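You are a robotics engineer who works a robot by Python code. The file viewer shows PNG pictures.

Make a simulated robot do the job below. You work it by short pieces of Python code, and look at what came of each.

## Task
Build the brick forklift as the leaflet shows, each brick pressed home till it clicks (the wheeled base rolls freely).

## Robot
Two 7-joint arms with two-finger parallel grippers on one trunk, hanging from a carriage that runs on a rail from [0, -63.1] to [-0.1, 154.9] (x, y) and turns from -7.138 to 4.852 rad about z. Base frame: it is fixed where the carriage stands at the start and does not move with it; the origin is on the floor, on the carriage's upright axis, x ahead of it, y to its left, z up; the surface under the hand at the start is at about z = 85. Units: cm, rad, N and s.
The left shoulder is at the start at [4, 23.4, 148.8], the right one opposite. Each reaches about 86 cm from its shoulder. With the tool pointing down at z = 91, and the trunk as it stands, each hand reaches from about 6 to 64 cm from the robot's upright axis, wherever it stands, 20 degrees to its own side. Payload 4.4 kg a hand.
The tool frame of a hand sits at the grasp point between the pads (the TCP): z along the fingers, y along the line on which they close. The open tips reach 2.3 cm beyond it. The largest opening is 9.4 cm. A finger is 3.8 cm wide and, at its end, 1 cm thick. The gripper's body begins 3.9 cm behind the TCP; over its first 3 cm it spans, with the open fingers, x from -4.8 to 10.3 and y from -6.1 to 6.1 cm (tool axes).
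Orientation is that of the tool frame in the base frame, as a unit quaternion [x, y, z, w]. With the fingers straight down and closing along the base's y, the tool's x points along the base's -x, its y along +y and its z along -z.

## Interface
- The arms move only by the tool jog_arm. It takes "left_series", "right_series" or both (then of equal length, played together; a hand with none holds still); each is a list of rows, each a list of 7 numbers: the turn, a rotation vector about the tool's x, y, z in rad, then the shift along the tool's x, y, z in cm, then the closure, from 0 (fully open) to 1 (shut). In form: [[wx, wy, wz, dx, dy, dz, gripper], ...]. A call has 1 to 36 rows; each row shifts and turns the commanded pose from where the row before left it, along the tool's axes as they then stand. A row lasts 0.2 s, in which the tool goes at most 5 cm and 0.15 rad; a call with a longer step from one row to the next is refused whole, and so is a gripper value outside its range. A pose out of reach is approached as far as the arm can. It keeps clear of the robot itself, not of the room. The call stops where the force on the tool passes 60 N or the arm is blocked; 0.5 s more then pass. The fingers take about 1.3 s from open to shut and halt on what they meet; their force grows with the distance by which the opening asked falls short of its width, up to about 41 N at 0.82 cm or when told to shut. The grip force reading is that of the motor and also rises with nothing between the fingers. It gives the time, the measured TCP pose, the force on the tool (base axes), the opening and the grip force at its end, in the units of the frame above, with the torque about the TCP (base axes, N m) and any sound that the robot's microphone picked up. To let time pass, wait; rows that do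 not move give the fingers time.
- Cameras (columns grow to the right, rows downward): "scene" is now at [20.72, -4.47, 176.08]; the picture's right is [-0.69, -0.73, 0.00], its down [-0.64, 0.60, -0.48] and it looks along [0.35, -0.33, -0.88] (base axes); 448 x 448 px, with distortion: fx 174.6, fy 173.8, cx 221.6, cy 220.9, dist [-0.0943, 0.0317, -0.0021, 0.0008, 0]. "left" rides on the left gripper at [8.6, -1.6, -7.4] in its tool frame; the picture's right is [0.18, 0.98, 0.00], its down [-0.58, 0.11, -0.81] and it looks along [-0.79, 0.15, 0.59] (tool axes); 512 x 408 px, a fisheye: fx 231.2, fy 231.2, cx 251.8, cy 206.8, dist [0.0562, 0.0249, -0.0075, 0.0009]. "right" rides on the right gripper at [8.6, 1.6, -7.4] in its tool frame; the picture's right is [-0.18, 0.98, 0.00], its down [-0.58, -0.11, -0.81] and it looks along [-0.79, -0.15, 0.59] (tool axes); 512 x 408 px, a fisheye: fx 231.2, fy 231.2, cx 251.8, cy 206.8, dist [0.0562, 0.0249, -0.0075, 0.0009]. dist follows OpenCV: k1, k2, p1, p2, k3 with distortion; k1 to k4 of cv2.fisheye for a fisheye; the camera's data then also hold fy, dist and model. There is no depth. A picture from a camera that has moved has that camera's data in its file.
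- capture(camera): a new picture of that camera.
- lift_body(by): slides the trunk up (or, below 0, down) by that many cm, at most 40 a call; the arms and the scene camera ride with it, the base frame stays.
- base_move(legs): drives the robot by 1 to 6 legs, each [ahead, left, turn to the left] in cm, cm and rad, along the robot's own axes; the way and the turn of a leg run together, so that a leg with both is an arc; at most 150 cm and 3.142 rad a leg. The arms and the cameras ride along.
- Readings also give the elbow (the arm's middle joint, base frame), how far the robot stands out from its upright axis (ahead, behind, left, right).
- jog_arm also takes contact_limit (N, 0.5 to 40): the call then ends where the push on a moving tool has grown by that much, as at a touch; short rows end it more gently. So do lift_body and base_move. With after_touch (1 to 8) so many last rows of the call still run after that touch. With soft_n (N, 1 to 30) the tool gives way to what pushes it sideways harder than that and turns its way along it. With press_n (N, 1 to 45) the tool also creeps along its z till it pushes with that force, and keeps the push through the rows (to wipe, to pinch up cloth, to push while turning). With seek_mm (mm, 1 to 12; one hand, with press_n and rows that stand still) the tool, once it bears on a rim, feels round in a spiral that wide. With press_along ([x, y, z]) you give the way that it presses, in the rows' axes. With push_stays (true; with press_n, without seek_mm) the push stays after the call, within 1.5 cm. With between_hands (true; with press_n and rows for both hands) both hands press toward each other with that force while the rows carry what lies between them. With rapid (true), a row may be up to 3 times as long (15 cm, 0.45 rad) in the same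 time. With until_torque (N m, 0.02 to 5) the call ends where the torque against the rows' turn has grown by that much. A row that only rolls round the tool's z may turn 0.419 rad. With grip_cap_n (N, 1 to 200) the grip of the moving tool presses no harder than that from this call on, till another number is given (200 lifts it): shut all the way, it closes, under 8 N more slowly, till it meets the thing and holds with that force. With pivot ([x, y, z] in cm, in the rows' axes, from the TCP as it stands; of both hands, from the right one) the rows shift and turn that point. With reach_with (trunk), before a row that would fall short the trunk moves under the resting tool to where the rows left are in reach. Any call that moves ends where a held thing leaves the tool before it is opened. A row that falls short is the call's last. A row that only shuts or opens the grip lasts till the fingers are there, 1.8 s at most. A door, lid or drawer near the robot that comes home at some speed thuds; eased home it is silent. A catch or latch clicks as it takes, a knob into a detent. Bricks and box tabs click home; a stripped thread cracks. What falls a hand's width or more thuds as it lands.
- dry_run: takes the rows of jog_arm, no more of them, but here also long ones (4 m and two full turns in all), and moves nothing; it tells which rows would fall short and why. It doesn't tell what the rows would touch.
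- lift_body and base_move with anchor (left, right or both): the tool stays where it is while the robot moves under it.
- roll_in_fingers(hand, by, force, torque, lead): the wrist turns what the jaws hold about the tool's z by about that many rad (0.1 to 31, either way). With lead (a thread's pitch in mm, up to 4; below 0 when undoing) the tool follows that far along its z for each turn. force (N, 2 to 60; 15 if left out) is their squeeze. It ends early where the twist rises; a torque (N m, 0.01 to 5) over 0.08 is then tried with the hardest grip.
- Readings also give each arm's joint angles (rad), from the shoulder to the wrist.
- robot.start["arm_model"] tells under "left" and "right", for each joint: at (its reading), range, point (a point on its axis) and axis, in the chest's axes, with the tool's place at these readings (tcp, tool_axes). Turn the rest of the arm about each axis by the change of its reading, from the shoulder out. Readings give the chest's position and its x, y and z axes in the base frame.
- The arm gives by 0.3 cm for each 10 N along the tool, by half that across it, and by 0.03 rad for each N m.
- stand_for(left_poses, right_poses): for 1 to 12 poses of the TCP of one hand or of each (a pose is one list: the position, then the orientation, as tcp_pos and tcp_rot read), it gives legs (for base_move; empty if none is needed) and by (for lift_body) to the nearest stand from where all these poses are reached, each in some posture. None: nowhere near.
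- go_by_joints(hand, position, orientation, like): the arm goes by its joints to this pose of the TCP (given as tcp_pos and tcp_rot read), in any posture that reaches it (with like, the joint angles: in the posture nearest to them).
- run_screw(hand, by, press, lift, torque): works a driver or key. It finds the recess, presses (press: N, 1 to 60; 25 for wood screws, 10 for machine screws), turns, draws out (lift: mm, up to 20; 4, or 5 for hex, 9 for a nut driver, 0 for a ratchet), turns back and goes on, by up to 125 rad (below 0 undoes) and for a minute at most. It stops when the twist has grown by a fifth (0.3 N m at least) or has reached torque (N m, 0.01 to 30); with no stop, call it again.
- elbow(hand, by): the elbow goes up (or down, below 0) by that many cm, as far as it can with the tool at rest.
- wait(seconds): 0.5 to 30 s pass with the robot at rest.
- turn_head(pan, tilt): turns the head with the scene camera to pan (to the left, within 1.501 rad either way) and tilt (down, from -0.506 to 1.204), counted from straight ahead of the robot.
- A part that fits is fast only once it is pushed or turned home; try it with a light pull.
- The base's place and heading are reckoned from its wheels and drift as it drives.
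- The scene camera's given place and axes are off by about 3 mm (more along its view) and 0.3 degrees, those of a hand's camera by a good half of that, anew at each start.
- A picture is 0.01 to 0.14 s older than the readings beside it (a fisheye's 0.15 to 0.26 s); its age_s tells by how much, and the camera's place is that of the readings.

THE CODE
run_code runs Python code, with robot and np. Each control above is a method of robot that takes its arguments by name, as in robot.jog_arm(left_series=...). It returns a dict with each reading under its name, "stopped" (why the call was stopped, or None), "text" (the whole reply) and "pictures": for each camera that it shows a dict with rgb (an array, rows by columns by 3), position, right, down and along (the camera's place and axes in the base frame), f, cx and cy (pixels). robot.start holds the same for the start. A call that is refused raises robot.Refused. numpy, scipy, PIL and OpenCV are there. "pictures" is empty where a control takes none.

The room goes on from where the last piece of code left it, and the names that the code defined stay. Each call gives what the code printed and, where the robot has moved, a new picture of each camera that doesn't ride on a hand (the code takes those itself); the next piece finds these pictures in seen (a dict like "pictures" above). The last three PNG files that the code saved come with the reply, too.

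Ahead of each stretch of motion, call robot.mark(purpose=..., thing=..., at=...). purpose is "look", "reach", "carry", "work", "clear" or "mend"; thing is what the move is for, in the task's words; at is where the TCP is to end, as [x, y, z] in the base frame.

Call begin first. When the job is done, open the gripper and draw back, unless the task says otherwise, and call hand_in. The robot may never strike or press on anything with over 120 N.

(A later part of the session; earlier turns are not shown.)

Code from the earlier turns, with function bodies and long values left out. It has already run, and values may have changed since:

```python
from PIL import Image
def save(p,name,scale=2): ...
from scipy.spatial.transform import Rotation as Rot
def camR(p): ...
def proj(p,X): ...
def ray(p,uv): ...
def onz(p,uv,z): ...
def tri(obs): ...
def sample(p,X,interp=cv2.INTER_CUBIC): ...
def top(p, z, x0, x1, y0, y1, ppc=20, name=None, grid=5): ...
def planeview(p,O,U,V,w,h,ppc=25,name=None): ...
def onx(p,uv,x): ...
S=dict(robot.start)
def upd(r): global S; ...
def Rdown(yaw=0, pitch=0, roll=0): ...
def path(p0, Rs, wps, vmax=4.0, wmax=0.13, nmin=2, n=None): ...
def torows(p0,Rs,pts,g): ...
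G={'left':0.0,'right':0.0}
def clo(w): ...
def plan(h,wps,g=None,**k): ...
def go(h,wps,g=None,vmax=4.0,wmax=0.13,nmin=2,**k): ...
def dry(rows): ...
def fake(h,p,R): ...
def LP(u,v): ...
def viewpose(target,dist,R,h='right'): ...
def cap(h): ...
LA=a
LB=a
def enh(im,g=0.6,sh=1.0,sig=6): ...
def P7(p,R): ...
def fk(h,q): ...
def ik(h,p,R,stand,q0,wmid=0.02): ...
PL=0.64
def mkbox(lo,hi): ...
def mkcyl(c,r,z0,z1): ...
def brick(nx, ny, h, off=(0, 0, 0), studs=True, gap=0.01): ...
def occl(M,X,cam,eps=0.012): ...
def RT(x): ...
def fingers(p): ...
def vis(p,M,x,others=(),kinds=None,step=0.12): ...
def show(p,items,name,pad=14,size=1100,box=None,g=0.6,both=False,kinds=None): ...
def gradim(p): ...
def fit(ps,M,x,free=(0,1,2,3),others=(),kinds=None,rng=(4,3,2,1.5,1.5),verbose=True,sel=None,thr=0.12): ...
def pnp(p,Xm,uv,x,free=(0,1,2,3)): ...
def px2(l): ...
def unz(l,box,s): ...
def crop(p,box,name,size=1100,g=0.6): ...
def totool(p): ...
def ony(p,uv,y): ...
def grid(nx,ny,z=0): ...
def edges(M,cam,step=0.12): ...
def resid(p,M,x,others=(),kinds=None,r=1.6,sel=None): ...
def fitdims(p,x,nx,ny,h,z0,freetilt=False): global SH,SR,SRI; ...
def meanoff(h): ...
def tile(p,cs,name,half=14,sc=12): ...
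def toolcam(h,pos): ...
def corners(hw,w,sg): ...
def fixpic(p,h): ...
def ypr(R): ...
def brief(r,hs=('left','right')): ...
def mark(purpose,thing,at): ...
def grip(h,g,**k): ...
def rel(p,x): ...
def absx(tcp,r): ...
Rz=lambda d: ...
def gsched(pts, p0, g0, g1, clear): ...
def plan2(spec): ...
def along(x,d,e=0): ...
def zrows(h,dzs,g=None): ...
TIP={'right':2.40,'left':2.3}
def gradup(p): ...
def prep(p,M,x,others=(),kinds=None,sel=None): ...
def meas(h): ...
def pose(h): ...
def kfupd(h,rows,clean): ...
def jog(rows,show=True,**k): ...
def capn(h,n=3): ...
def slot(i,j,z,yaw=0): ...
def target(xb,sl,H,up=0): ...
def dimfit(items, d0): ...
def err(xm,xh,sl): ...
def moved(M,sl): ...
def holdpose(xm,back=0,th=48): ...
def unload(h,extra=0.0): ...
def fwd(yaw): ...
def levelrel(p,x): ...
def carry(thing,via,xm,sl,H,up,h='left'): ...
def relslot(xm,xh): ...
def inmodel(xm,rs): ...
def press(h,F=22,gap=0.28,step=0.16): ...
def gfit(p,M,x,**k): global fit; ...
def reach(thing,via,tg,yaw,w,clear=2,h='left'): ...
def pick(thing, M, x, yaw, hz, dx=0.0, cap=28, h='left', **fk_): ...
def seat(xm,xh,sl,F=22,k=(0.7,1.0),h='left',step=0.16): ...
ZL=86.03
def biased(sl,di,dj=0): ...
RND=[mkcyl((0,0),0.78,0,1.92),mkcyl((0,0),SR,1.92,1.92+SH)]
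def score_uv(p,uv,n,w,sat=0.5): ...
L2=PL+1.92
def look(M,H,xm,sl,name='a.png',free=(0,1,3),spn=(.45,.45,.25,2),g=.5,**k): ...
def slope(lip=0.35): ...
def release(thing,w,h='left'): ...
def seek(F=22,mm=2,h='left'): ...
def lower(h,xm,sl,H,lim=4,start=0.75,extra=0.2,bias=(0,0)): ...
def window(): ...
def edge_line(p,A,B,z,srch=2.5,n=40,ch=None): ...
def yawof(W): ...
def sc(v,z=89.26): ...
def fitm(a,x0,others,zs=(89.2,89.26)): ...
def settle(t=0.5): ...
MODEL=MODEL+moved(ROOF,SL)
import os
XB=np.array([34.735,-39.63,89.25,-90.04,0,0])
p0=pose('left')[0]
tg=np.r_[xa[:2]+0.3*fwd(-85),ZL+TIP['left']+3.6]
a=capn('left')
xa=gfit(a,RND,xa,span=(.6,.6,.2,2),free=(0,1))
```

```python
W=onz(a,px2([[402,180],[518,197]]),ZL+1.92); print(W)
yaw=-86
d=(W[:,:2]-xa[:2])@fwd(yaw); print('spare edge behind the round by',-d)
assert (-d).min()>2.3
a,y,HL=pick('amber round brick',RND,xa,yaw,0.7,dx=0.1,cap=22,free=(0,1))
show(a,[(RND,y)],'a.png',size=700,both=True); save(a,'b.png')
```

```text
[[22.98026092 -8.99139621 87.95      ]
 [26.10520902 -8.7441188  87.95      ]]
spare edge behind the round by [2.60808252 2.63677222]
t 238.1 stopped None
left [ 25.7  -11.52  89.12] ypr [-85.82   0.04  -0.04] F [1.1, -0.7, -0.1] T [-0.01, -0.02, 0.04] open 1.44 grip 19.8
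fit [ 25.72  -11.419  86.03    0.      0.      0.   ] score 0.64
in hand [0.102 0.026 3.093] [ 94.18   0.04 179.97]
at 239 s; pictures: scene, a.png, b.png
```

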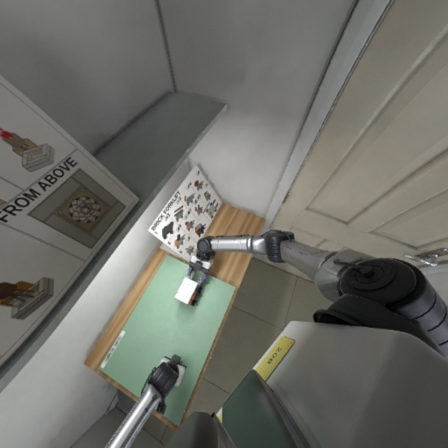

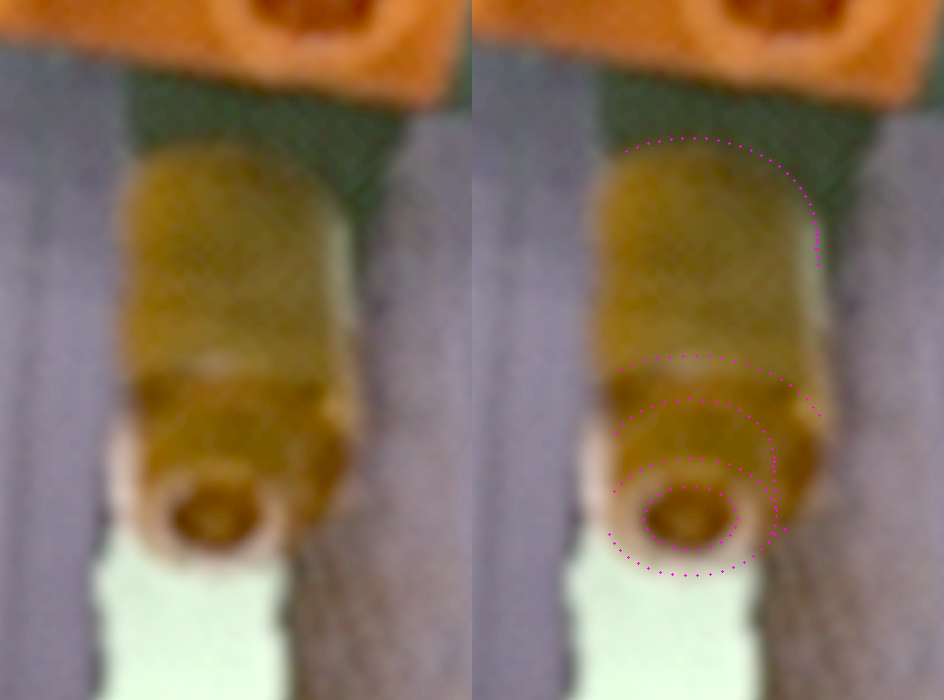

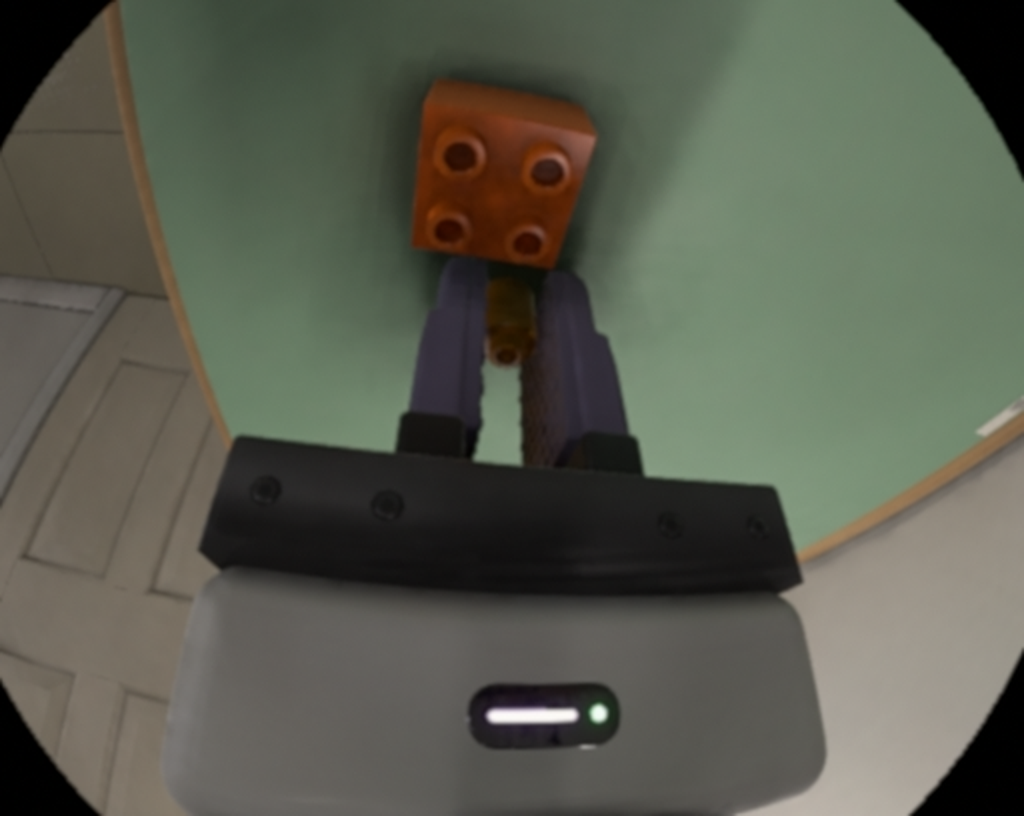

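```python
SL=slot(1,1,L2+3.84+PL,90)
HL=(np.array([0.10,0.015,3.09]),HL[1])
print(target(XB,SL,HL,1.1)[0], target(XB,SL,HL,1.1)[1].as_euler('ZYX',degrees=True))
p0=pose('left')[0]
r=carry('amber round brick',[(p0+[0,-0.2,2.6],0),((27.5,-17.5,97.0),0.3),((31,-28,101.3),0.7),((33.2,-35,102.0),1.0)],XB,SL,HL,1.1)
a,xm,xh=look(RND,HL,XB,SL,'a.png',free=(0,1),spn=(.25,.25,.15,1.5))
save(a,'b.png')
```

```text
[ 33.93119143 -37.33214455 100.4799429 ] [  94.13536012   -0.03781904 -179.96061958]
t 241.1 stopped None
left [ 33.92 -37.32 100.43] ypr [-85.69   0.09   0.01] F [-0.1, -0.2, 0.6] T [-0.01, 0.03, -0.02] open 1.44 grip 19.5
fit [ 33.93  -37.225  97.343   0.138  -0.041   0.06 ] score 0.81
in hand [0.092 0.016 3.09 ]
fit [ 34.714 -39.641  89.224 -90.145   0.      0.   ] score 0.96
piece off its slot (i,j,up) [-0.014  0.01   1.079] ypr [ 0.28 -0.04  0.06]
at 242 s; pictures: scene, a.png, b.png
```

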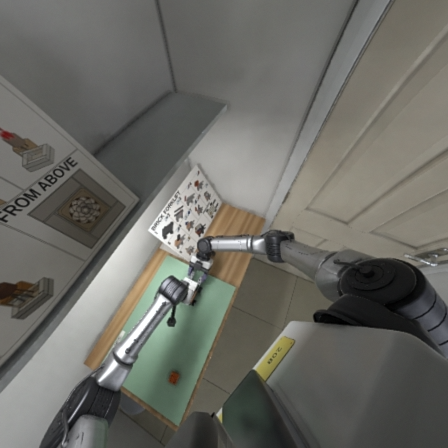

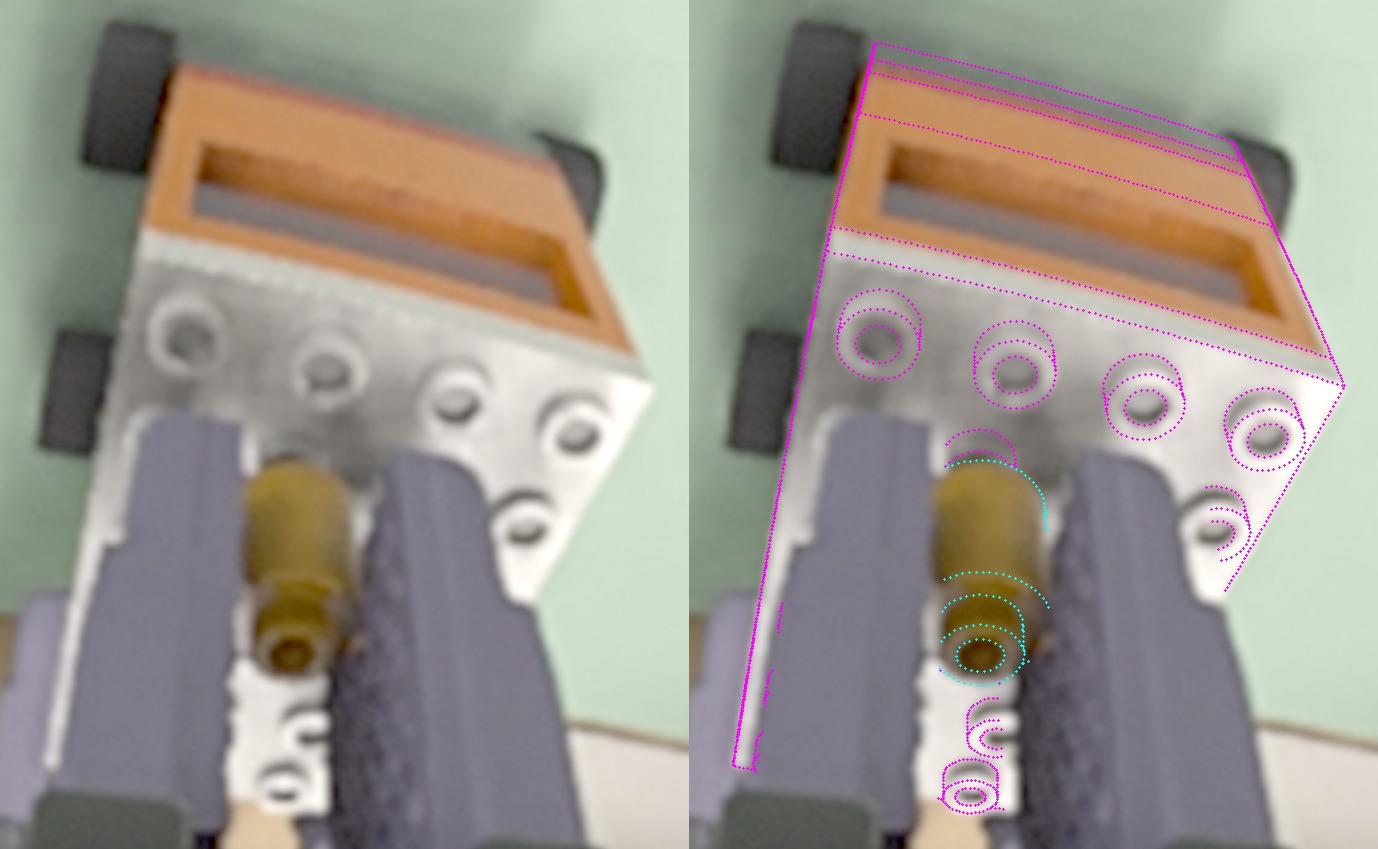

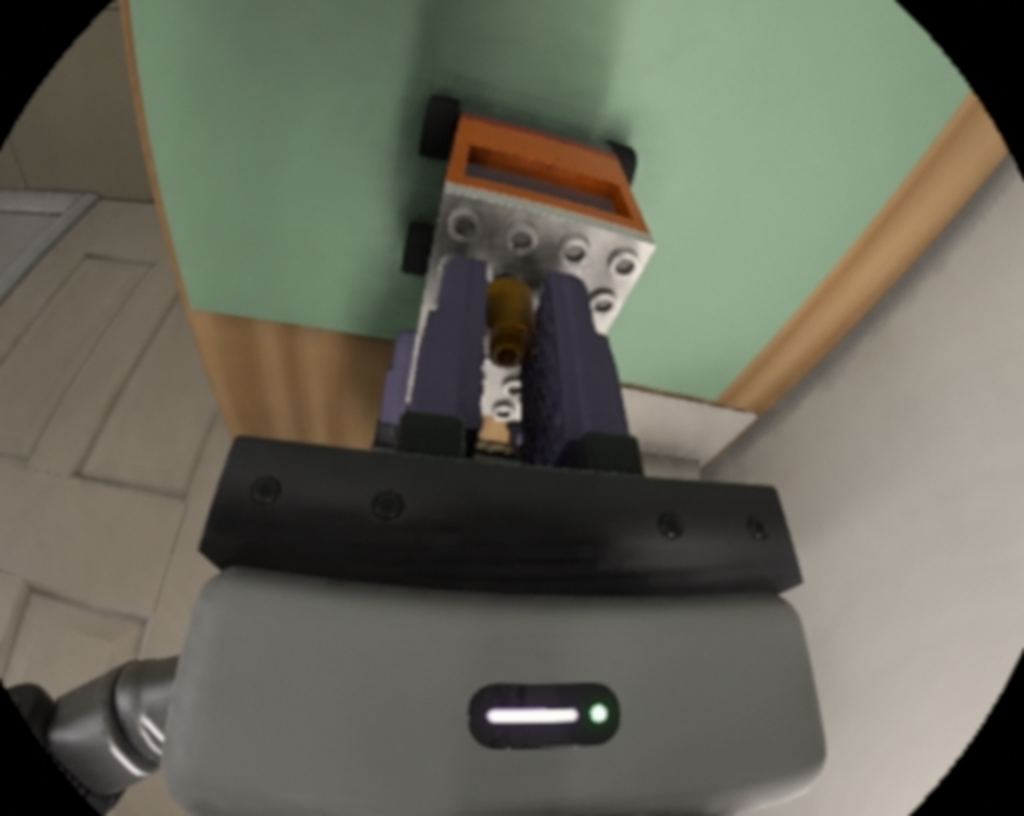

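```python
HL=rel(a,xh)
mark('work','amber round brick',target(xm,SL,HL,0)[0])
r=lower('left',xm,SL,HL,start=0.7,bias=(0.06,0)); settle()
a,xm,xh=look(RND,HL,xm,SL,'a.png',free=(0,1),spn=(.25,.25,.15,1.5))
```

```text
t 244.1 stopped stopped in row 10 (left hand): the force on the tool changed by as much as was asked; the commanded pose now lies on the row's line, as far along as the tool got
left [ 33.98 -37.43  99.61] ypr [-86.26   0.19   0.04] F [0.6, 0.7, -0.6] T [-0.01, -0.03, 0.02] open 1.44 grip 19.7
  >> stopped in row 10 (left hand) the force on the tool changed by as much as was asked; the commanded pose now lies on the row's line, as far along as the tool got
fit [ 34.004 -37.315  96.516  -0.439  -0.07    0.159] score 0.79
in hand [0.099 0.026 3.09 ]
fit [ 34.75  -39.626  89.37  -90.071   0.      0.   ] score 0.91
piece off its slot (i,j,up) [0.09  0.051 0.106] ypr [-0.37 -0.07  0.16]
at 245 s; pictures: scene, a.png
```

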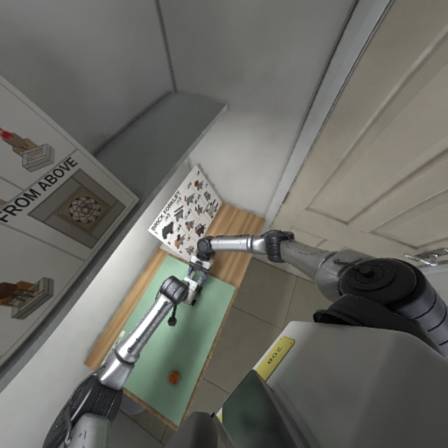

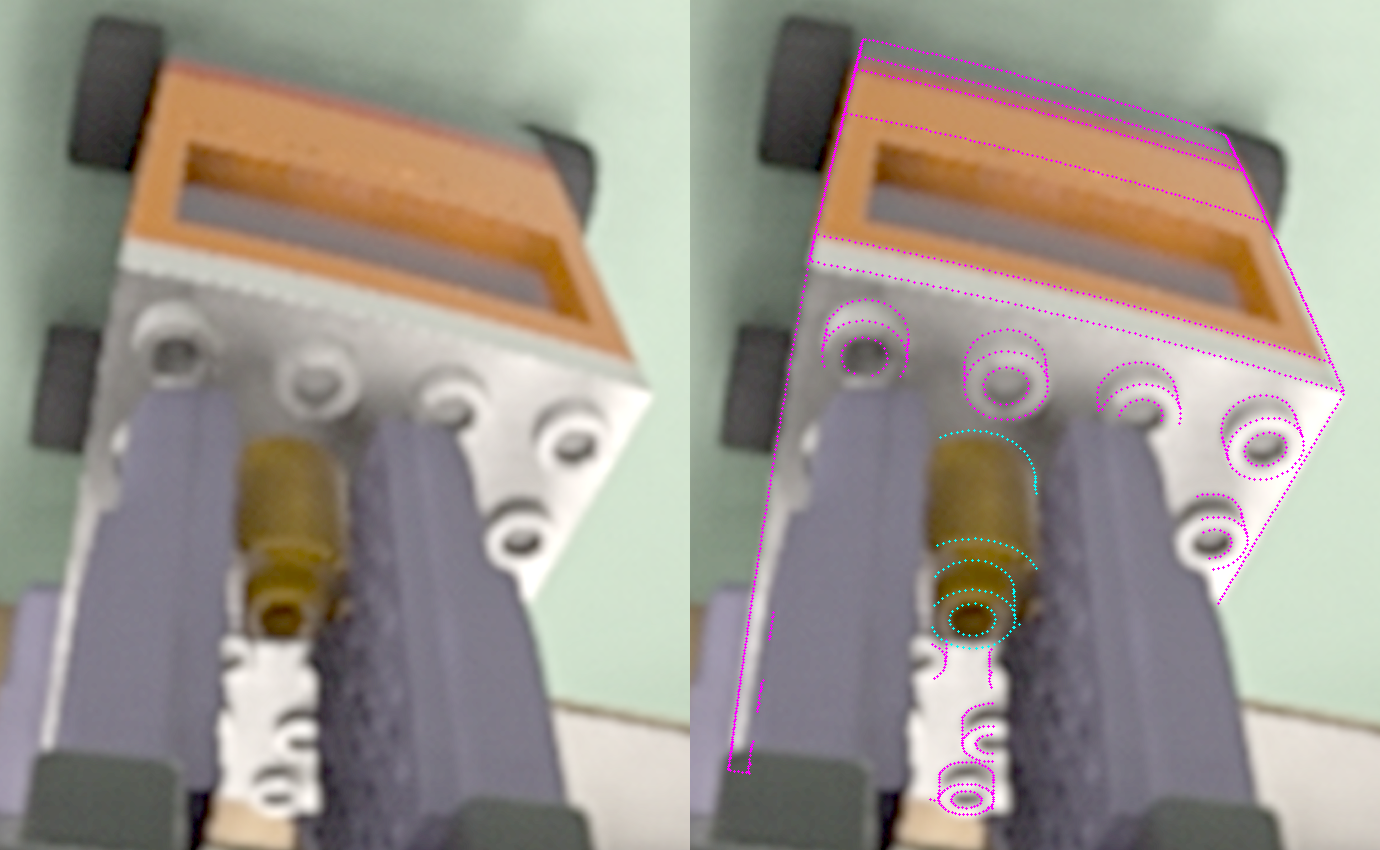

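```python
r=seat(xm,xh,SL,16,k=(0.0,0.5))
print(r.get('heard'))
a,xm,xh=look(RND,HL,xm,SL,'a.png',free=(0,1,2),spn=(.3,.3,.15,1.5))
```

```text
piece off its slot (i,j,up) [0.09  0.051 0.106] ypr [-0.37 -0.07  0.16]
t 245.9 stopped None
left [ 33.97 -37.48  99.29] ypr [-86.26   0.08  -0.01] F [-0.6, 3.5, 14.0] T [0.11, 0.01, 0.03] open 1.44 grip 19.1
  >> heard click
right F [-0.6, -2.8, -1.0] 6.29
click
fit [ 34.068 -37.608  95.946  -0.437  -0.027   0.046] score 0.87
in hand [-0.139  0.087  3.347]
fit [ 34.743 -39.7    89.265 -89.926   0.      0.   ] score 0.87
piece off its slot (i,j,up) [ 0.308  0.127 -0.359] ypr [-0.51 -0.03  0.05]
at 246 s; pictures: scene, a.png
```

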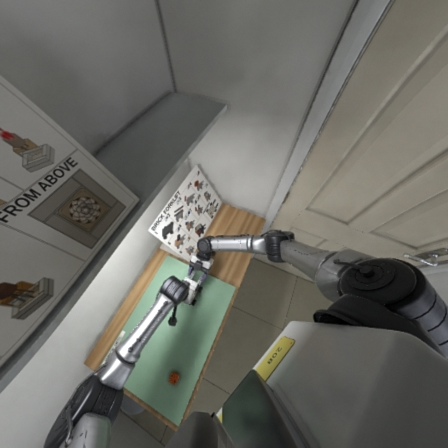

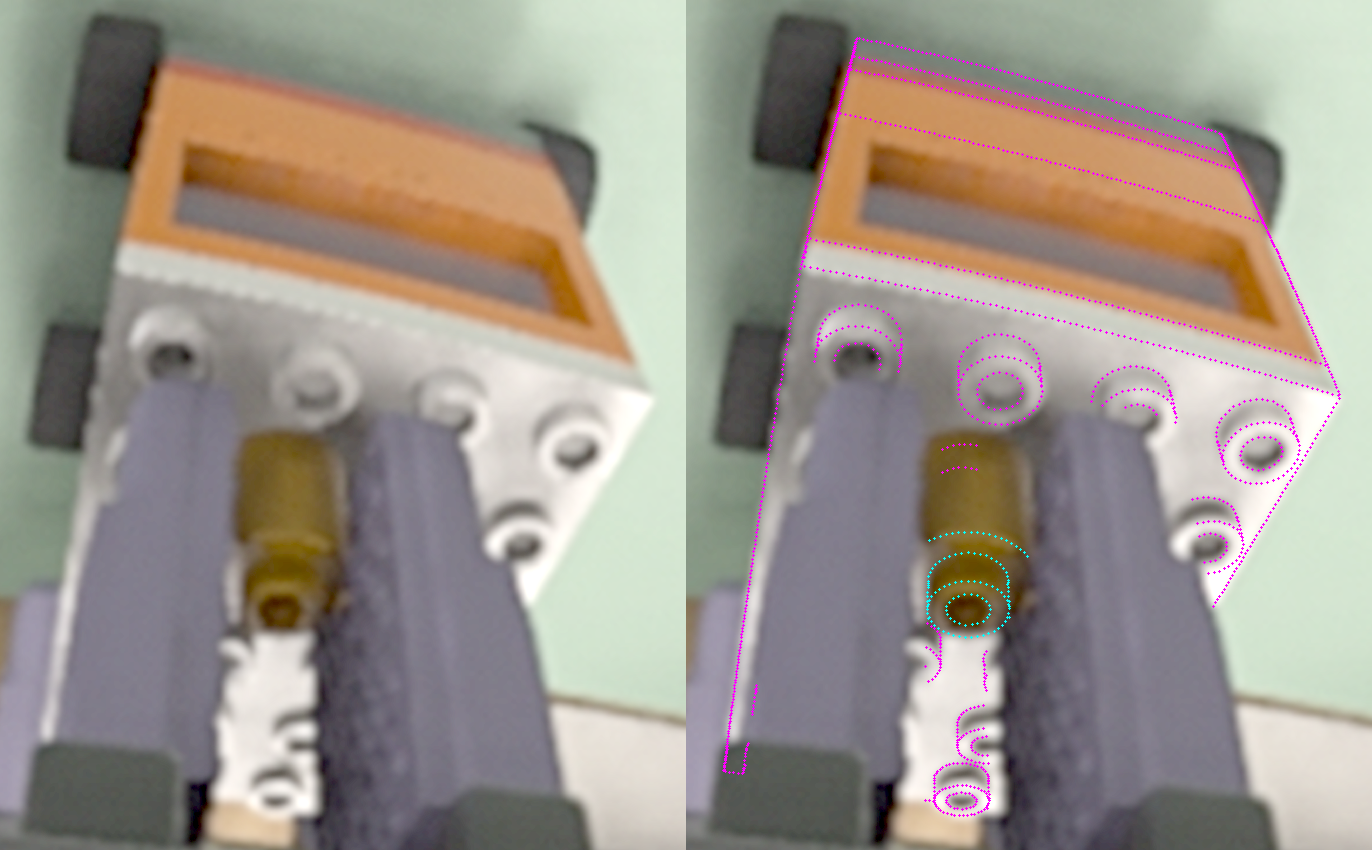

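```python
MODEL=MODEL+moved(RND,SL)
p0,R0=pose('left')
tg=np.array([33.0,-22.0,106.0])
mark('clear','amber round brick',tg)
r=jog({'left':unload('left')+zrows('left',[0],clo(3.6))})
p0,R0=pose('left')
wp=[(p0+[0,0,3.0],R0),(p0+[0,2.5,4.8],R0),(tg,R0)]
pts=path(p0,R0,wp); rows=torows(p0,R0,pts,gsched(pts,p0,G['left'],0.0,2.5))
t=robot.dry_run(left_series=rows)['text']; print(t)
if 'every row is in reach' in t: r=jog({'left':rows}); settle()
a=capn('left',5); xm=gfit(a,MODEL,XB,span=(.3,.3,.15,1.5))
show(a,[(MODEL,xm)],'a.png',size=900,pad=14,g=.6,both=True); save(a,'b.png')
print(S['right_wrist_force'],S['right_opening'],pose('right')[0])
```

```text
t 247.3 stopped None
left [ 33.92 -37.41  99.28] ypr [-0.03 -0.04  0.  ] F [0.2, 0.1, 0.3] T [0.0, 0.01, 0.01] open 3.56 grip 0.1
every row is in reach
t 249.0 stopped None
left [ 32.99 -21.99 105.97] ypr [ 0.05 -0.13 -0.09] F [0.2, -0.3, -0.2] T [-0.01, 0.0, 0.03] open 9.39 grip 0.0
fit [ 34.752 -39.577  89.291 -88.787   0.      0.   ] score 0.99
[-0.1, 0.3, 0.2] 6.29 [ 35.06725348 -48.91803969  90.72752828]
at 250 s; pictures: scene, a.png, b.png
```

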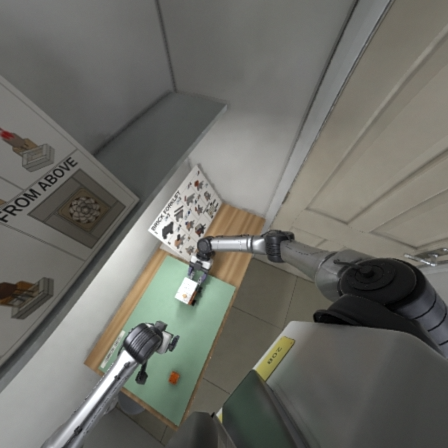

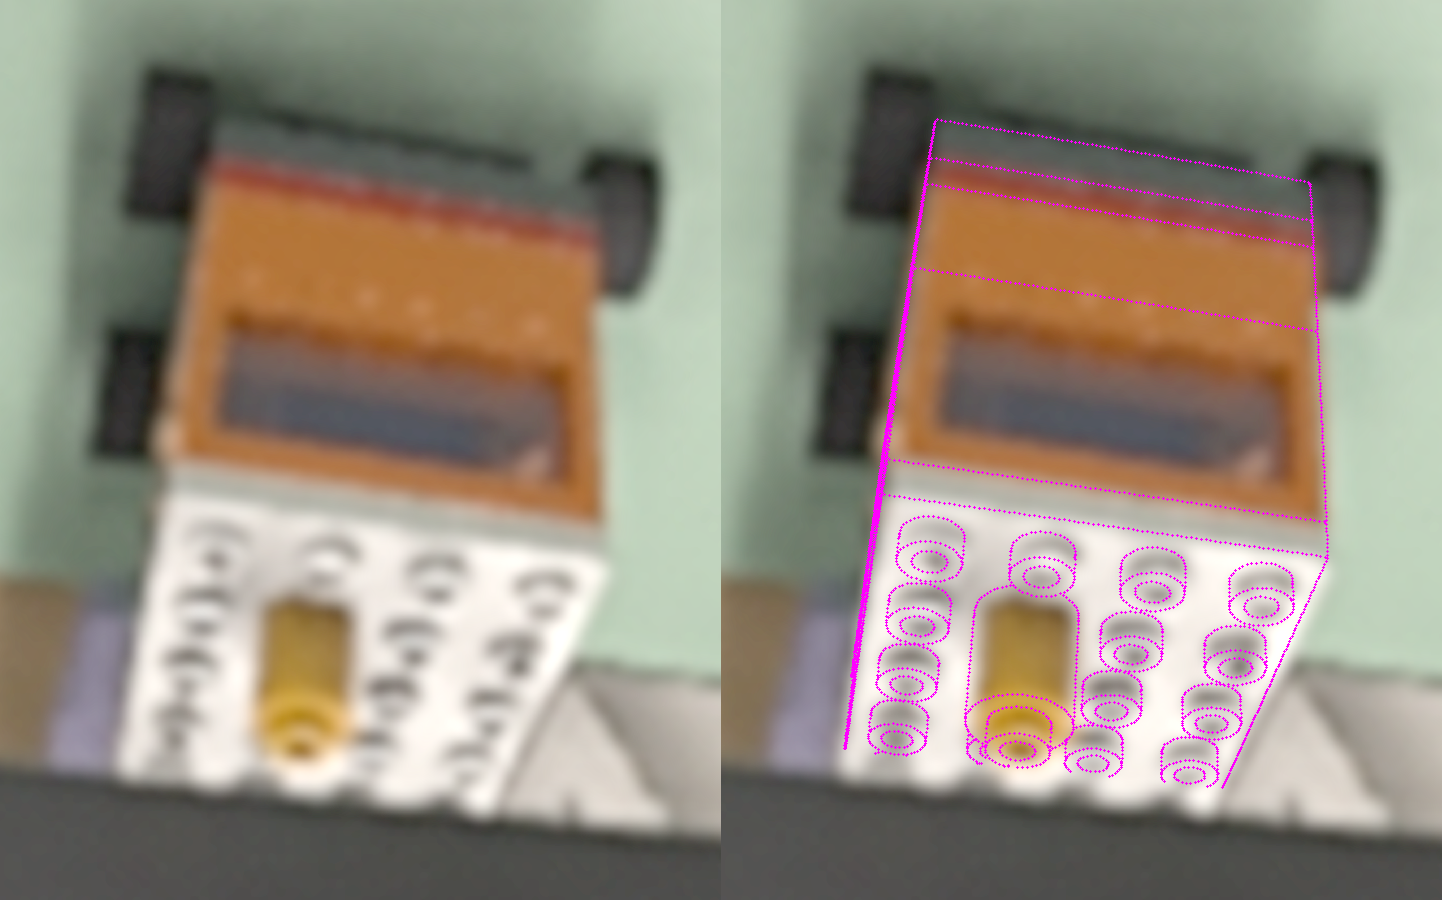

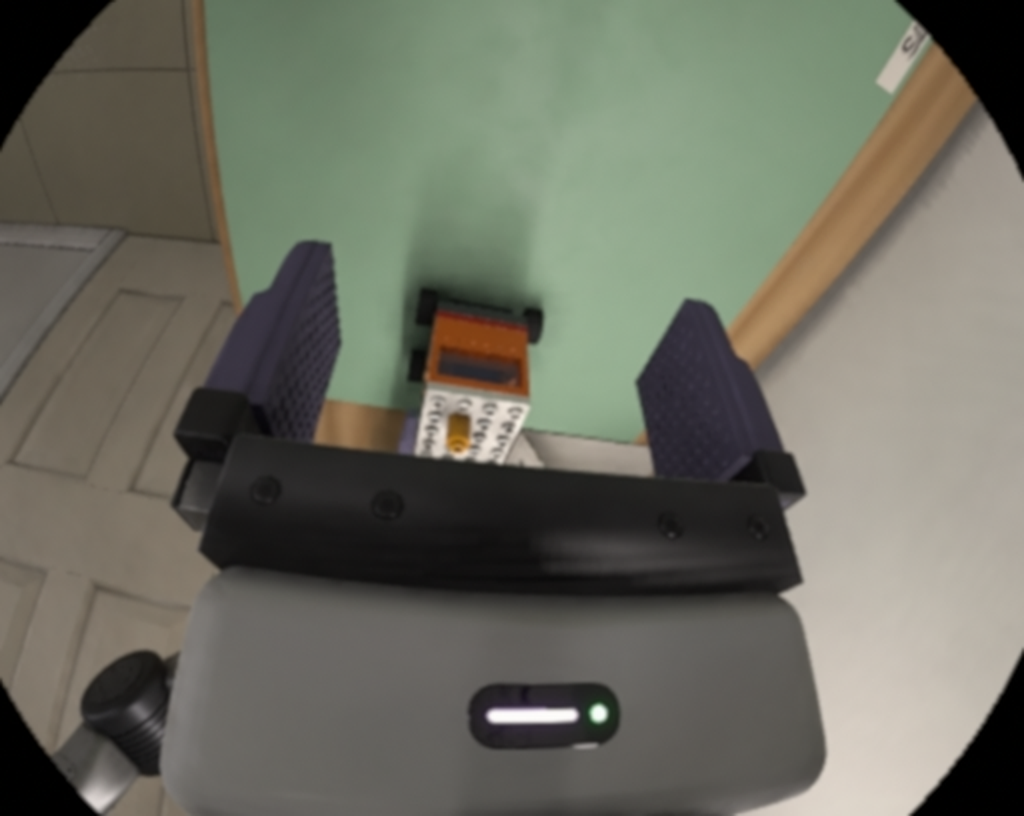

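```python
R0=Rot.from_quat([0,1,0,0])
pr,Rr=pose('right'); z=Rr.apply([0,0,1]); print(z, (Rdown(90,48).inv()*Rr).magnitude())
tg=pr-12*z+[-1.5,0,0.5]
mark('clear','forklift',tg)
wp=[(pr-3*z,Rr),(tg,Rr)]
pts=path(pr,Rr,wp,vmax=2.5)
rows=zrows('right',[0],clo(8.0))+torows(pr,Rr,pts,gsched(pts,pr,clo(8.0),0.0,3.0))
t=robot.dry_run(right_series=rows)['text']; print(t)
if 'every row is in reach' in t: r=jog({'right':rows},grip_cap_n=200); settle()
b=capn('right',5); xq=gfit(b,MODEL,np.array([35.15,-39.0,89.2,-90.2,0,0]),span=(.5,.5,.3,2))
show(b,[(MODEL,xq)],'a.png',size=950,pad=14,g=.5,both=True); save(b,'b.png')
s=capn('scene',5); crop(s,(165,260,220,315),'c.png',size=800,g=.7)
```

```text
[-0.003139    0.74076507 -0.67175684] 0.005977645131932124
every row is in reach
t 251.8 stopped None
right [ 33.45 -57.99  99.31] ypr [ 90.39 -47.75  -0.24] F [-0.3, -0.2, 0.5] T [-0.01, 0.05, 0.02] open 9.4 grip 0.1
fit [ 35.03  -39.109  89.038 -89.968   0.      0.   ] score 1.11
at 252 s; pictures: scene, a.png, b.png, c.png
```

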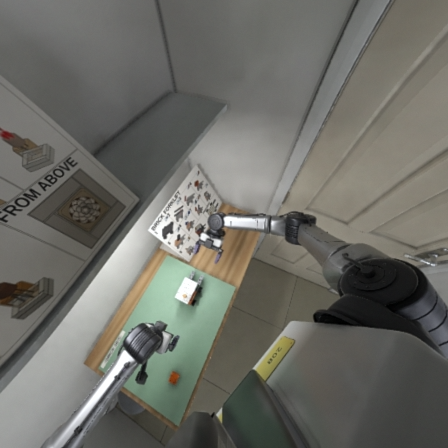

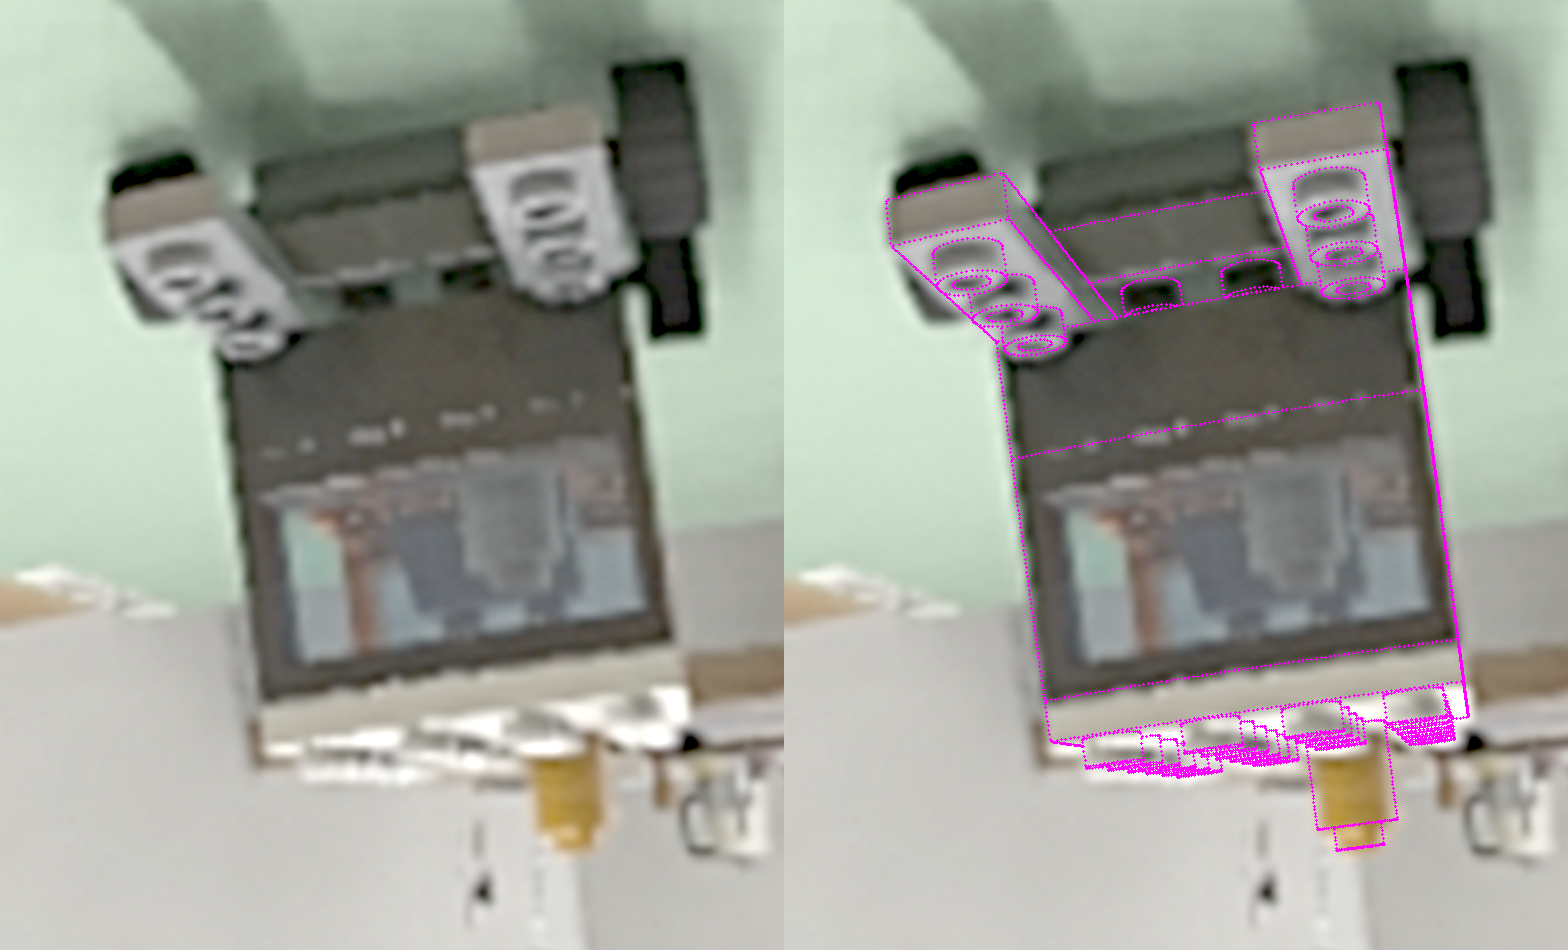

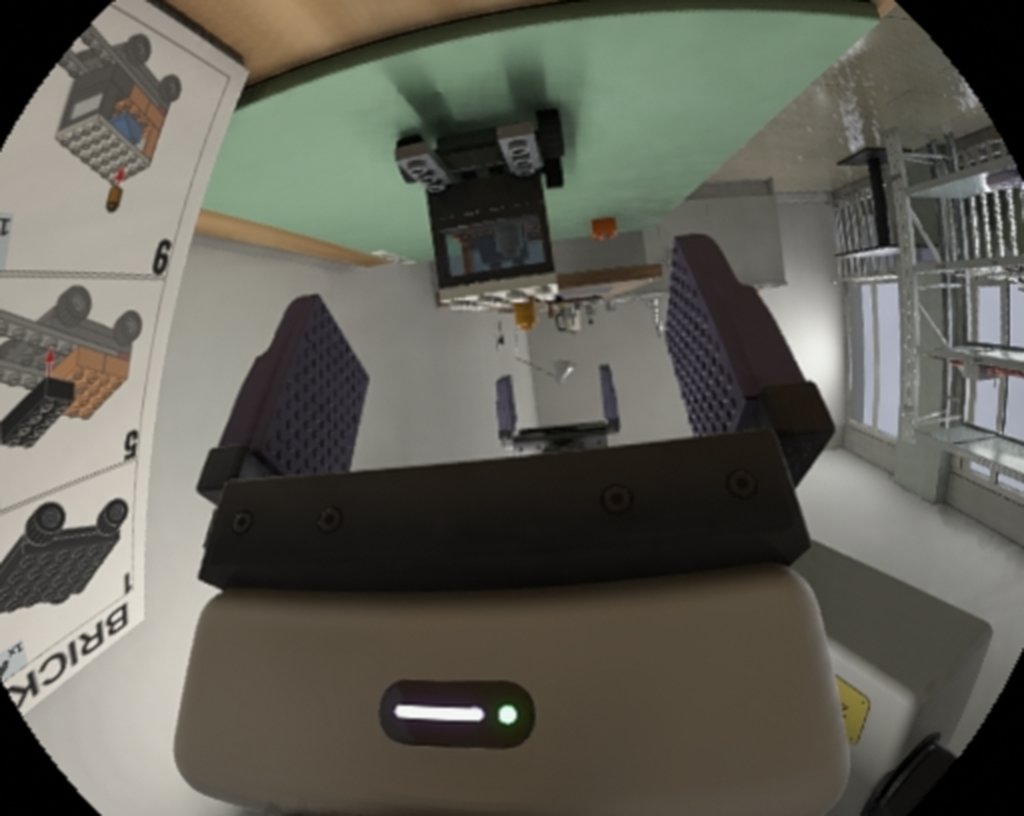

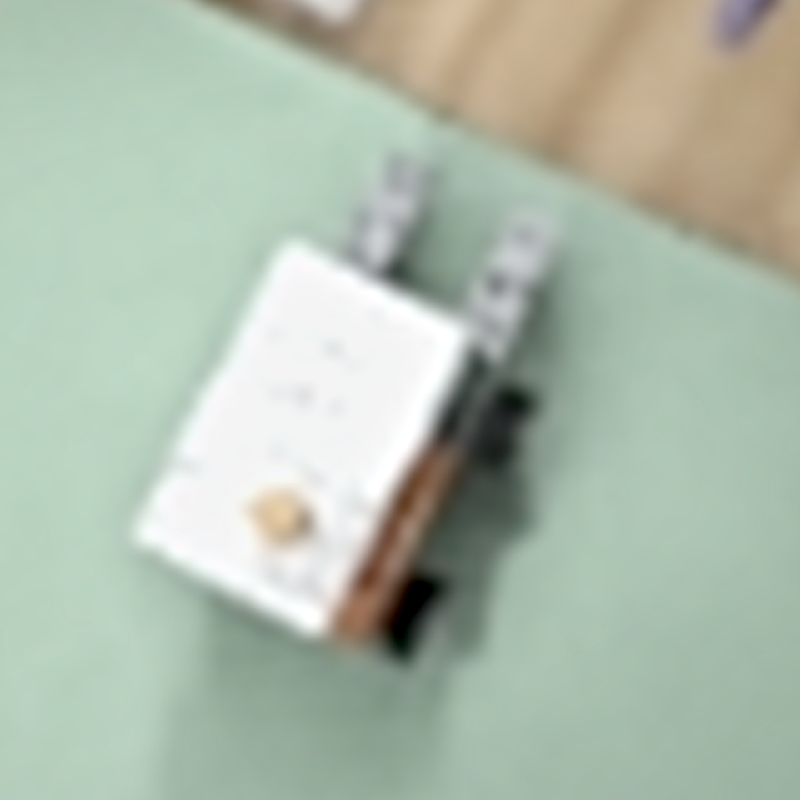

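```python
a=capn('left',5); x1=gfit(a,MODEL,xm,span=(.3,.3,.15,1.5)); print(np.round(x1-xm,3))
b=capn('right',5); x2=gfit(b,MODEL,xq,span=(.3,.3,.15,1.5)); print(np.round(x2-xq,3))
print(S['left_opening'],S['right_opening'],S['left_wrist_force'],S['right_wrist_force'])
s=capn('scene',5); crop(s,(80,155,270,435),'a.png',size=1100,g=.8)
```

```text
fit [ 34.763 -39.592  89.285 -88.6     0.      0.   ] score 0.94
[ 0.011 -0.015 -0.006  0.187  0.     0.   ]
fit [ 35.033 -39.197  89.018 -90.014   0.      0.   ] score 1.10
[ 0.003 -0.088 -0.019 -0.045  0.     0.   ]
9.39 9.4 [-0.1, 0.3, -0.6] [-0.3, 0.4, 0.3]
at 252 s; pictures: a.png
```

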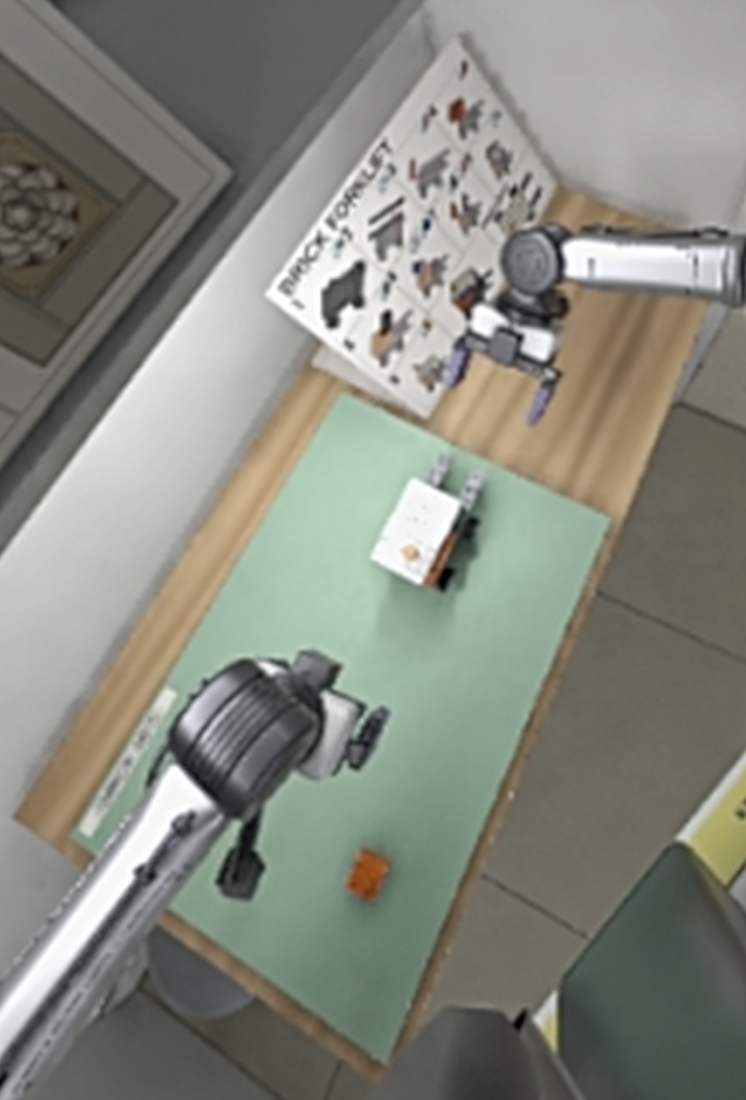

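Request:
hand_in()

```text
Handed in.
```

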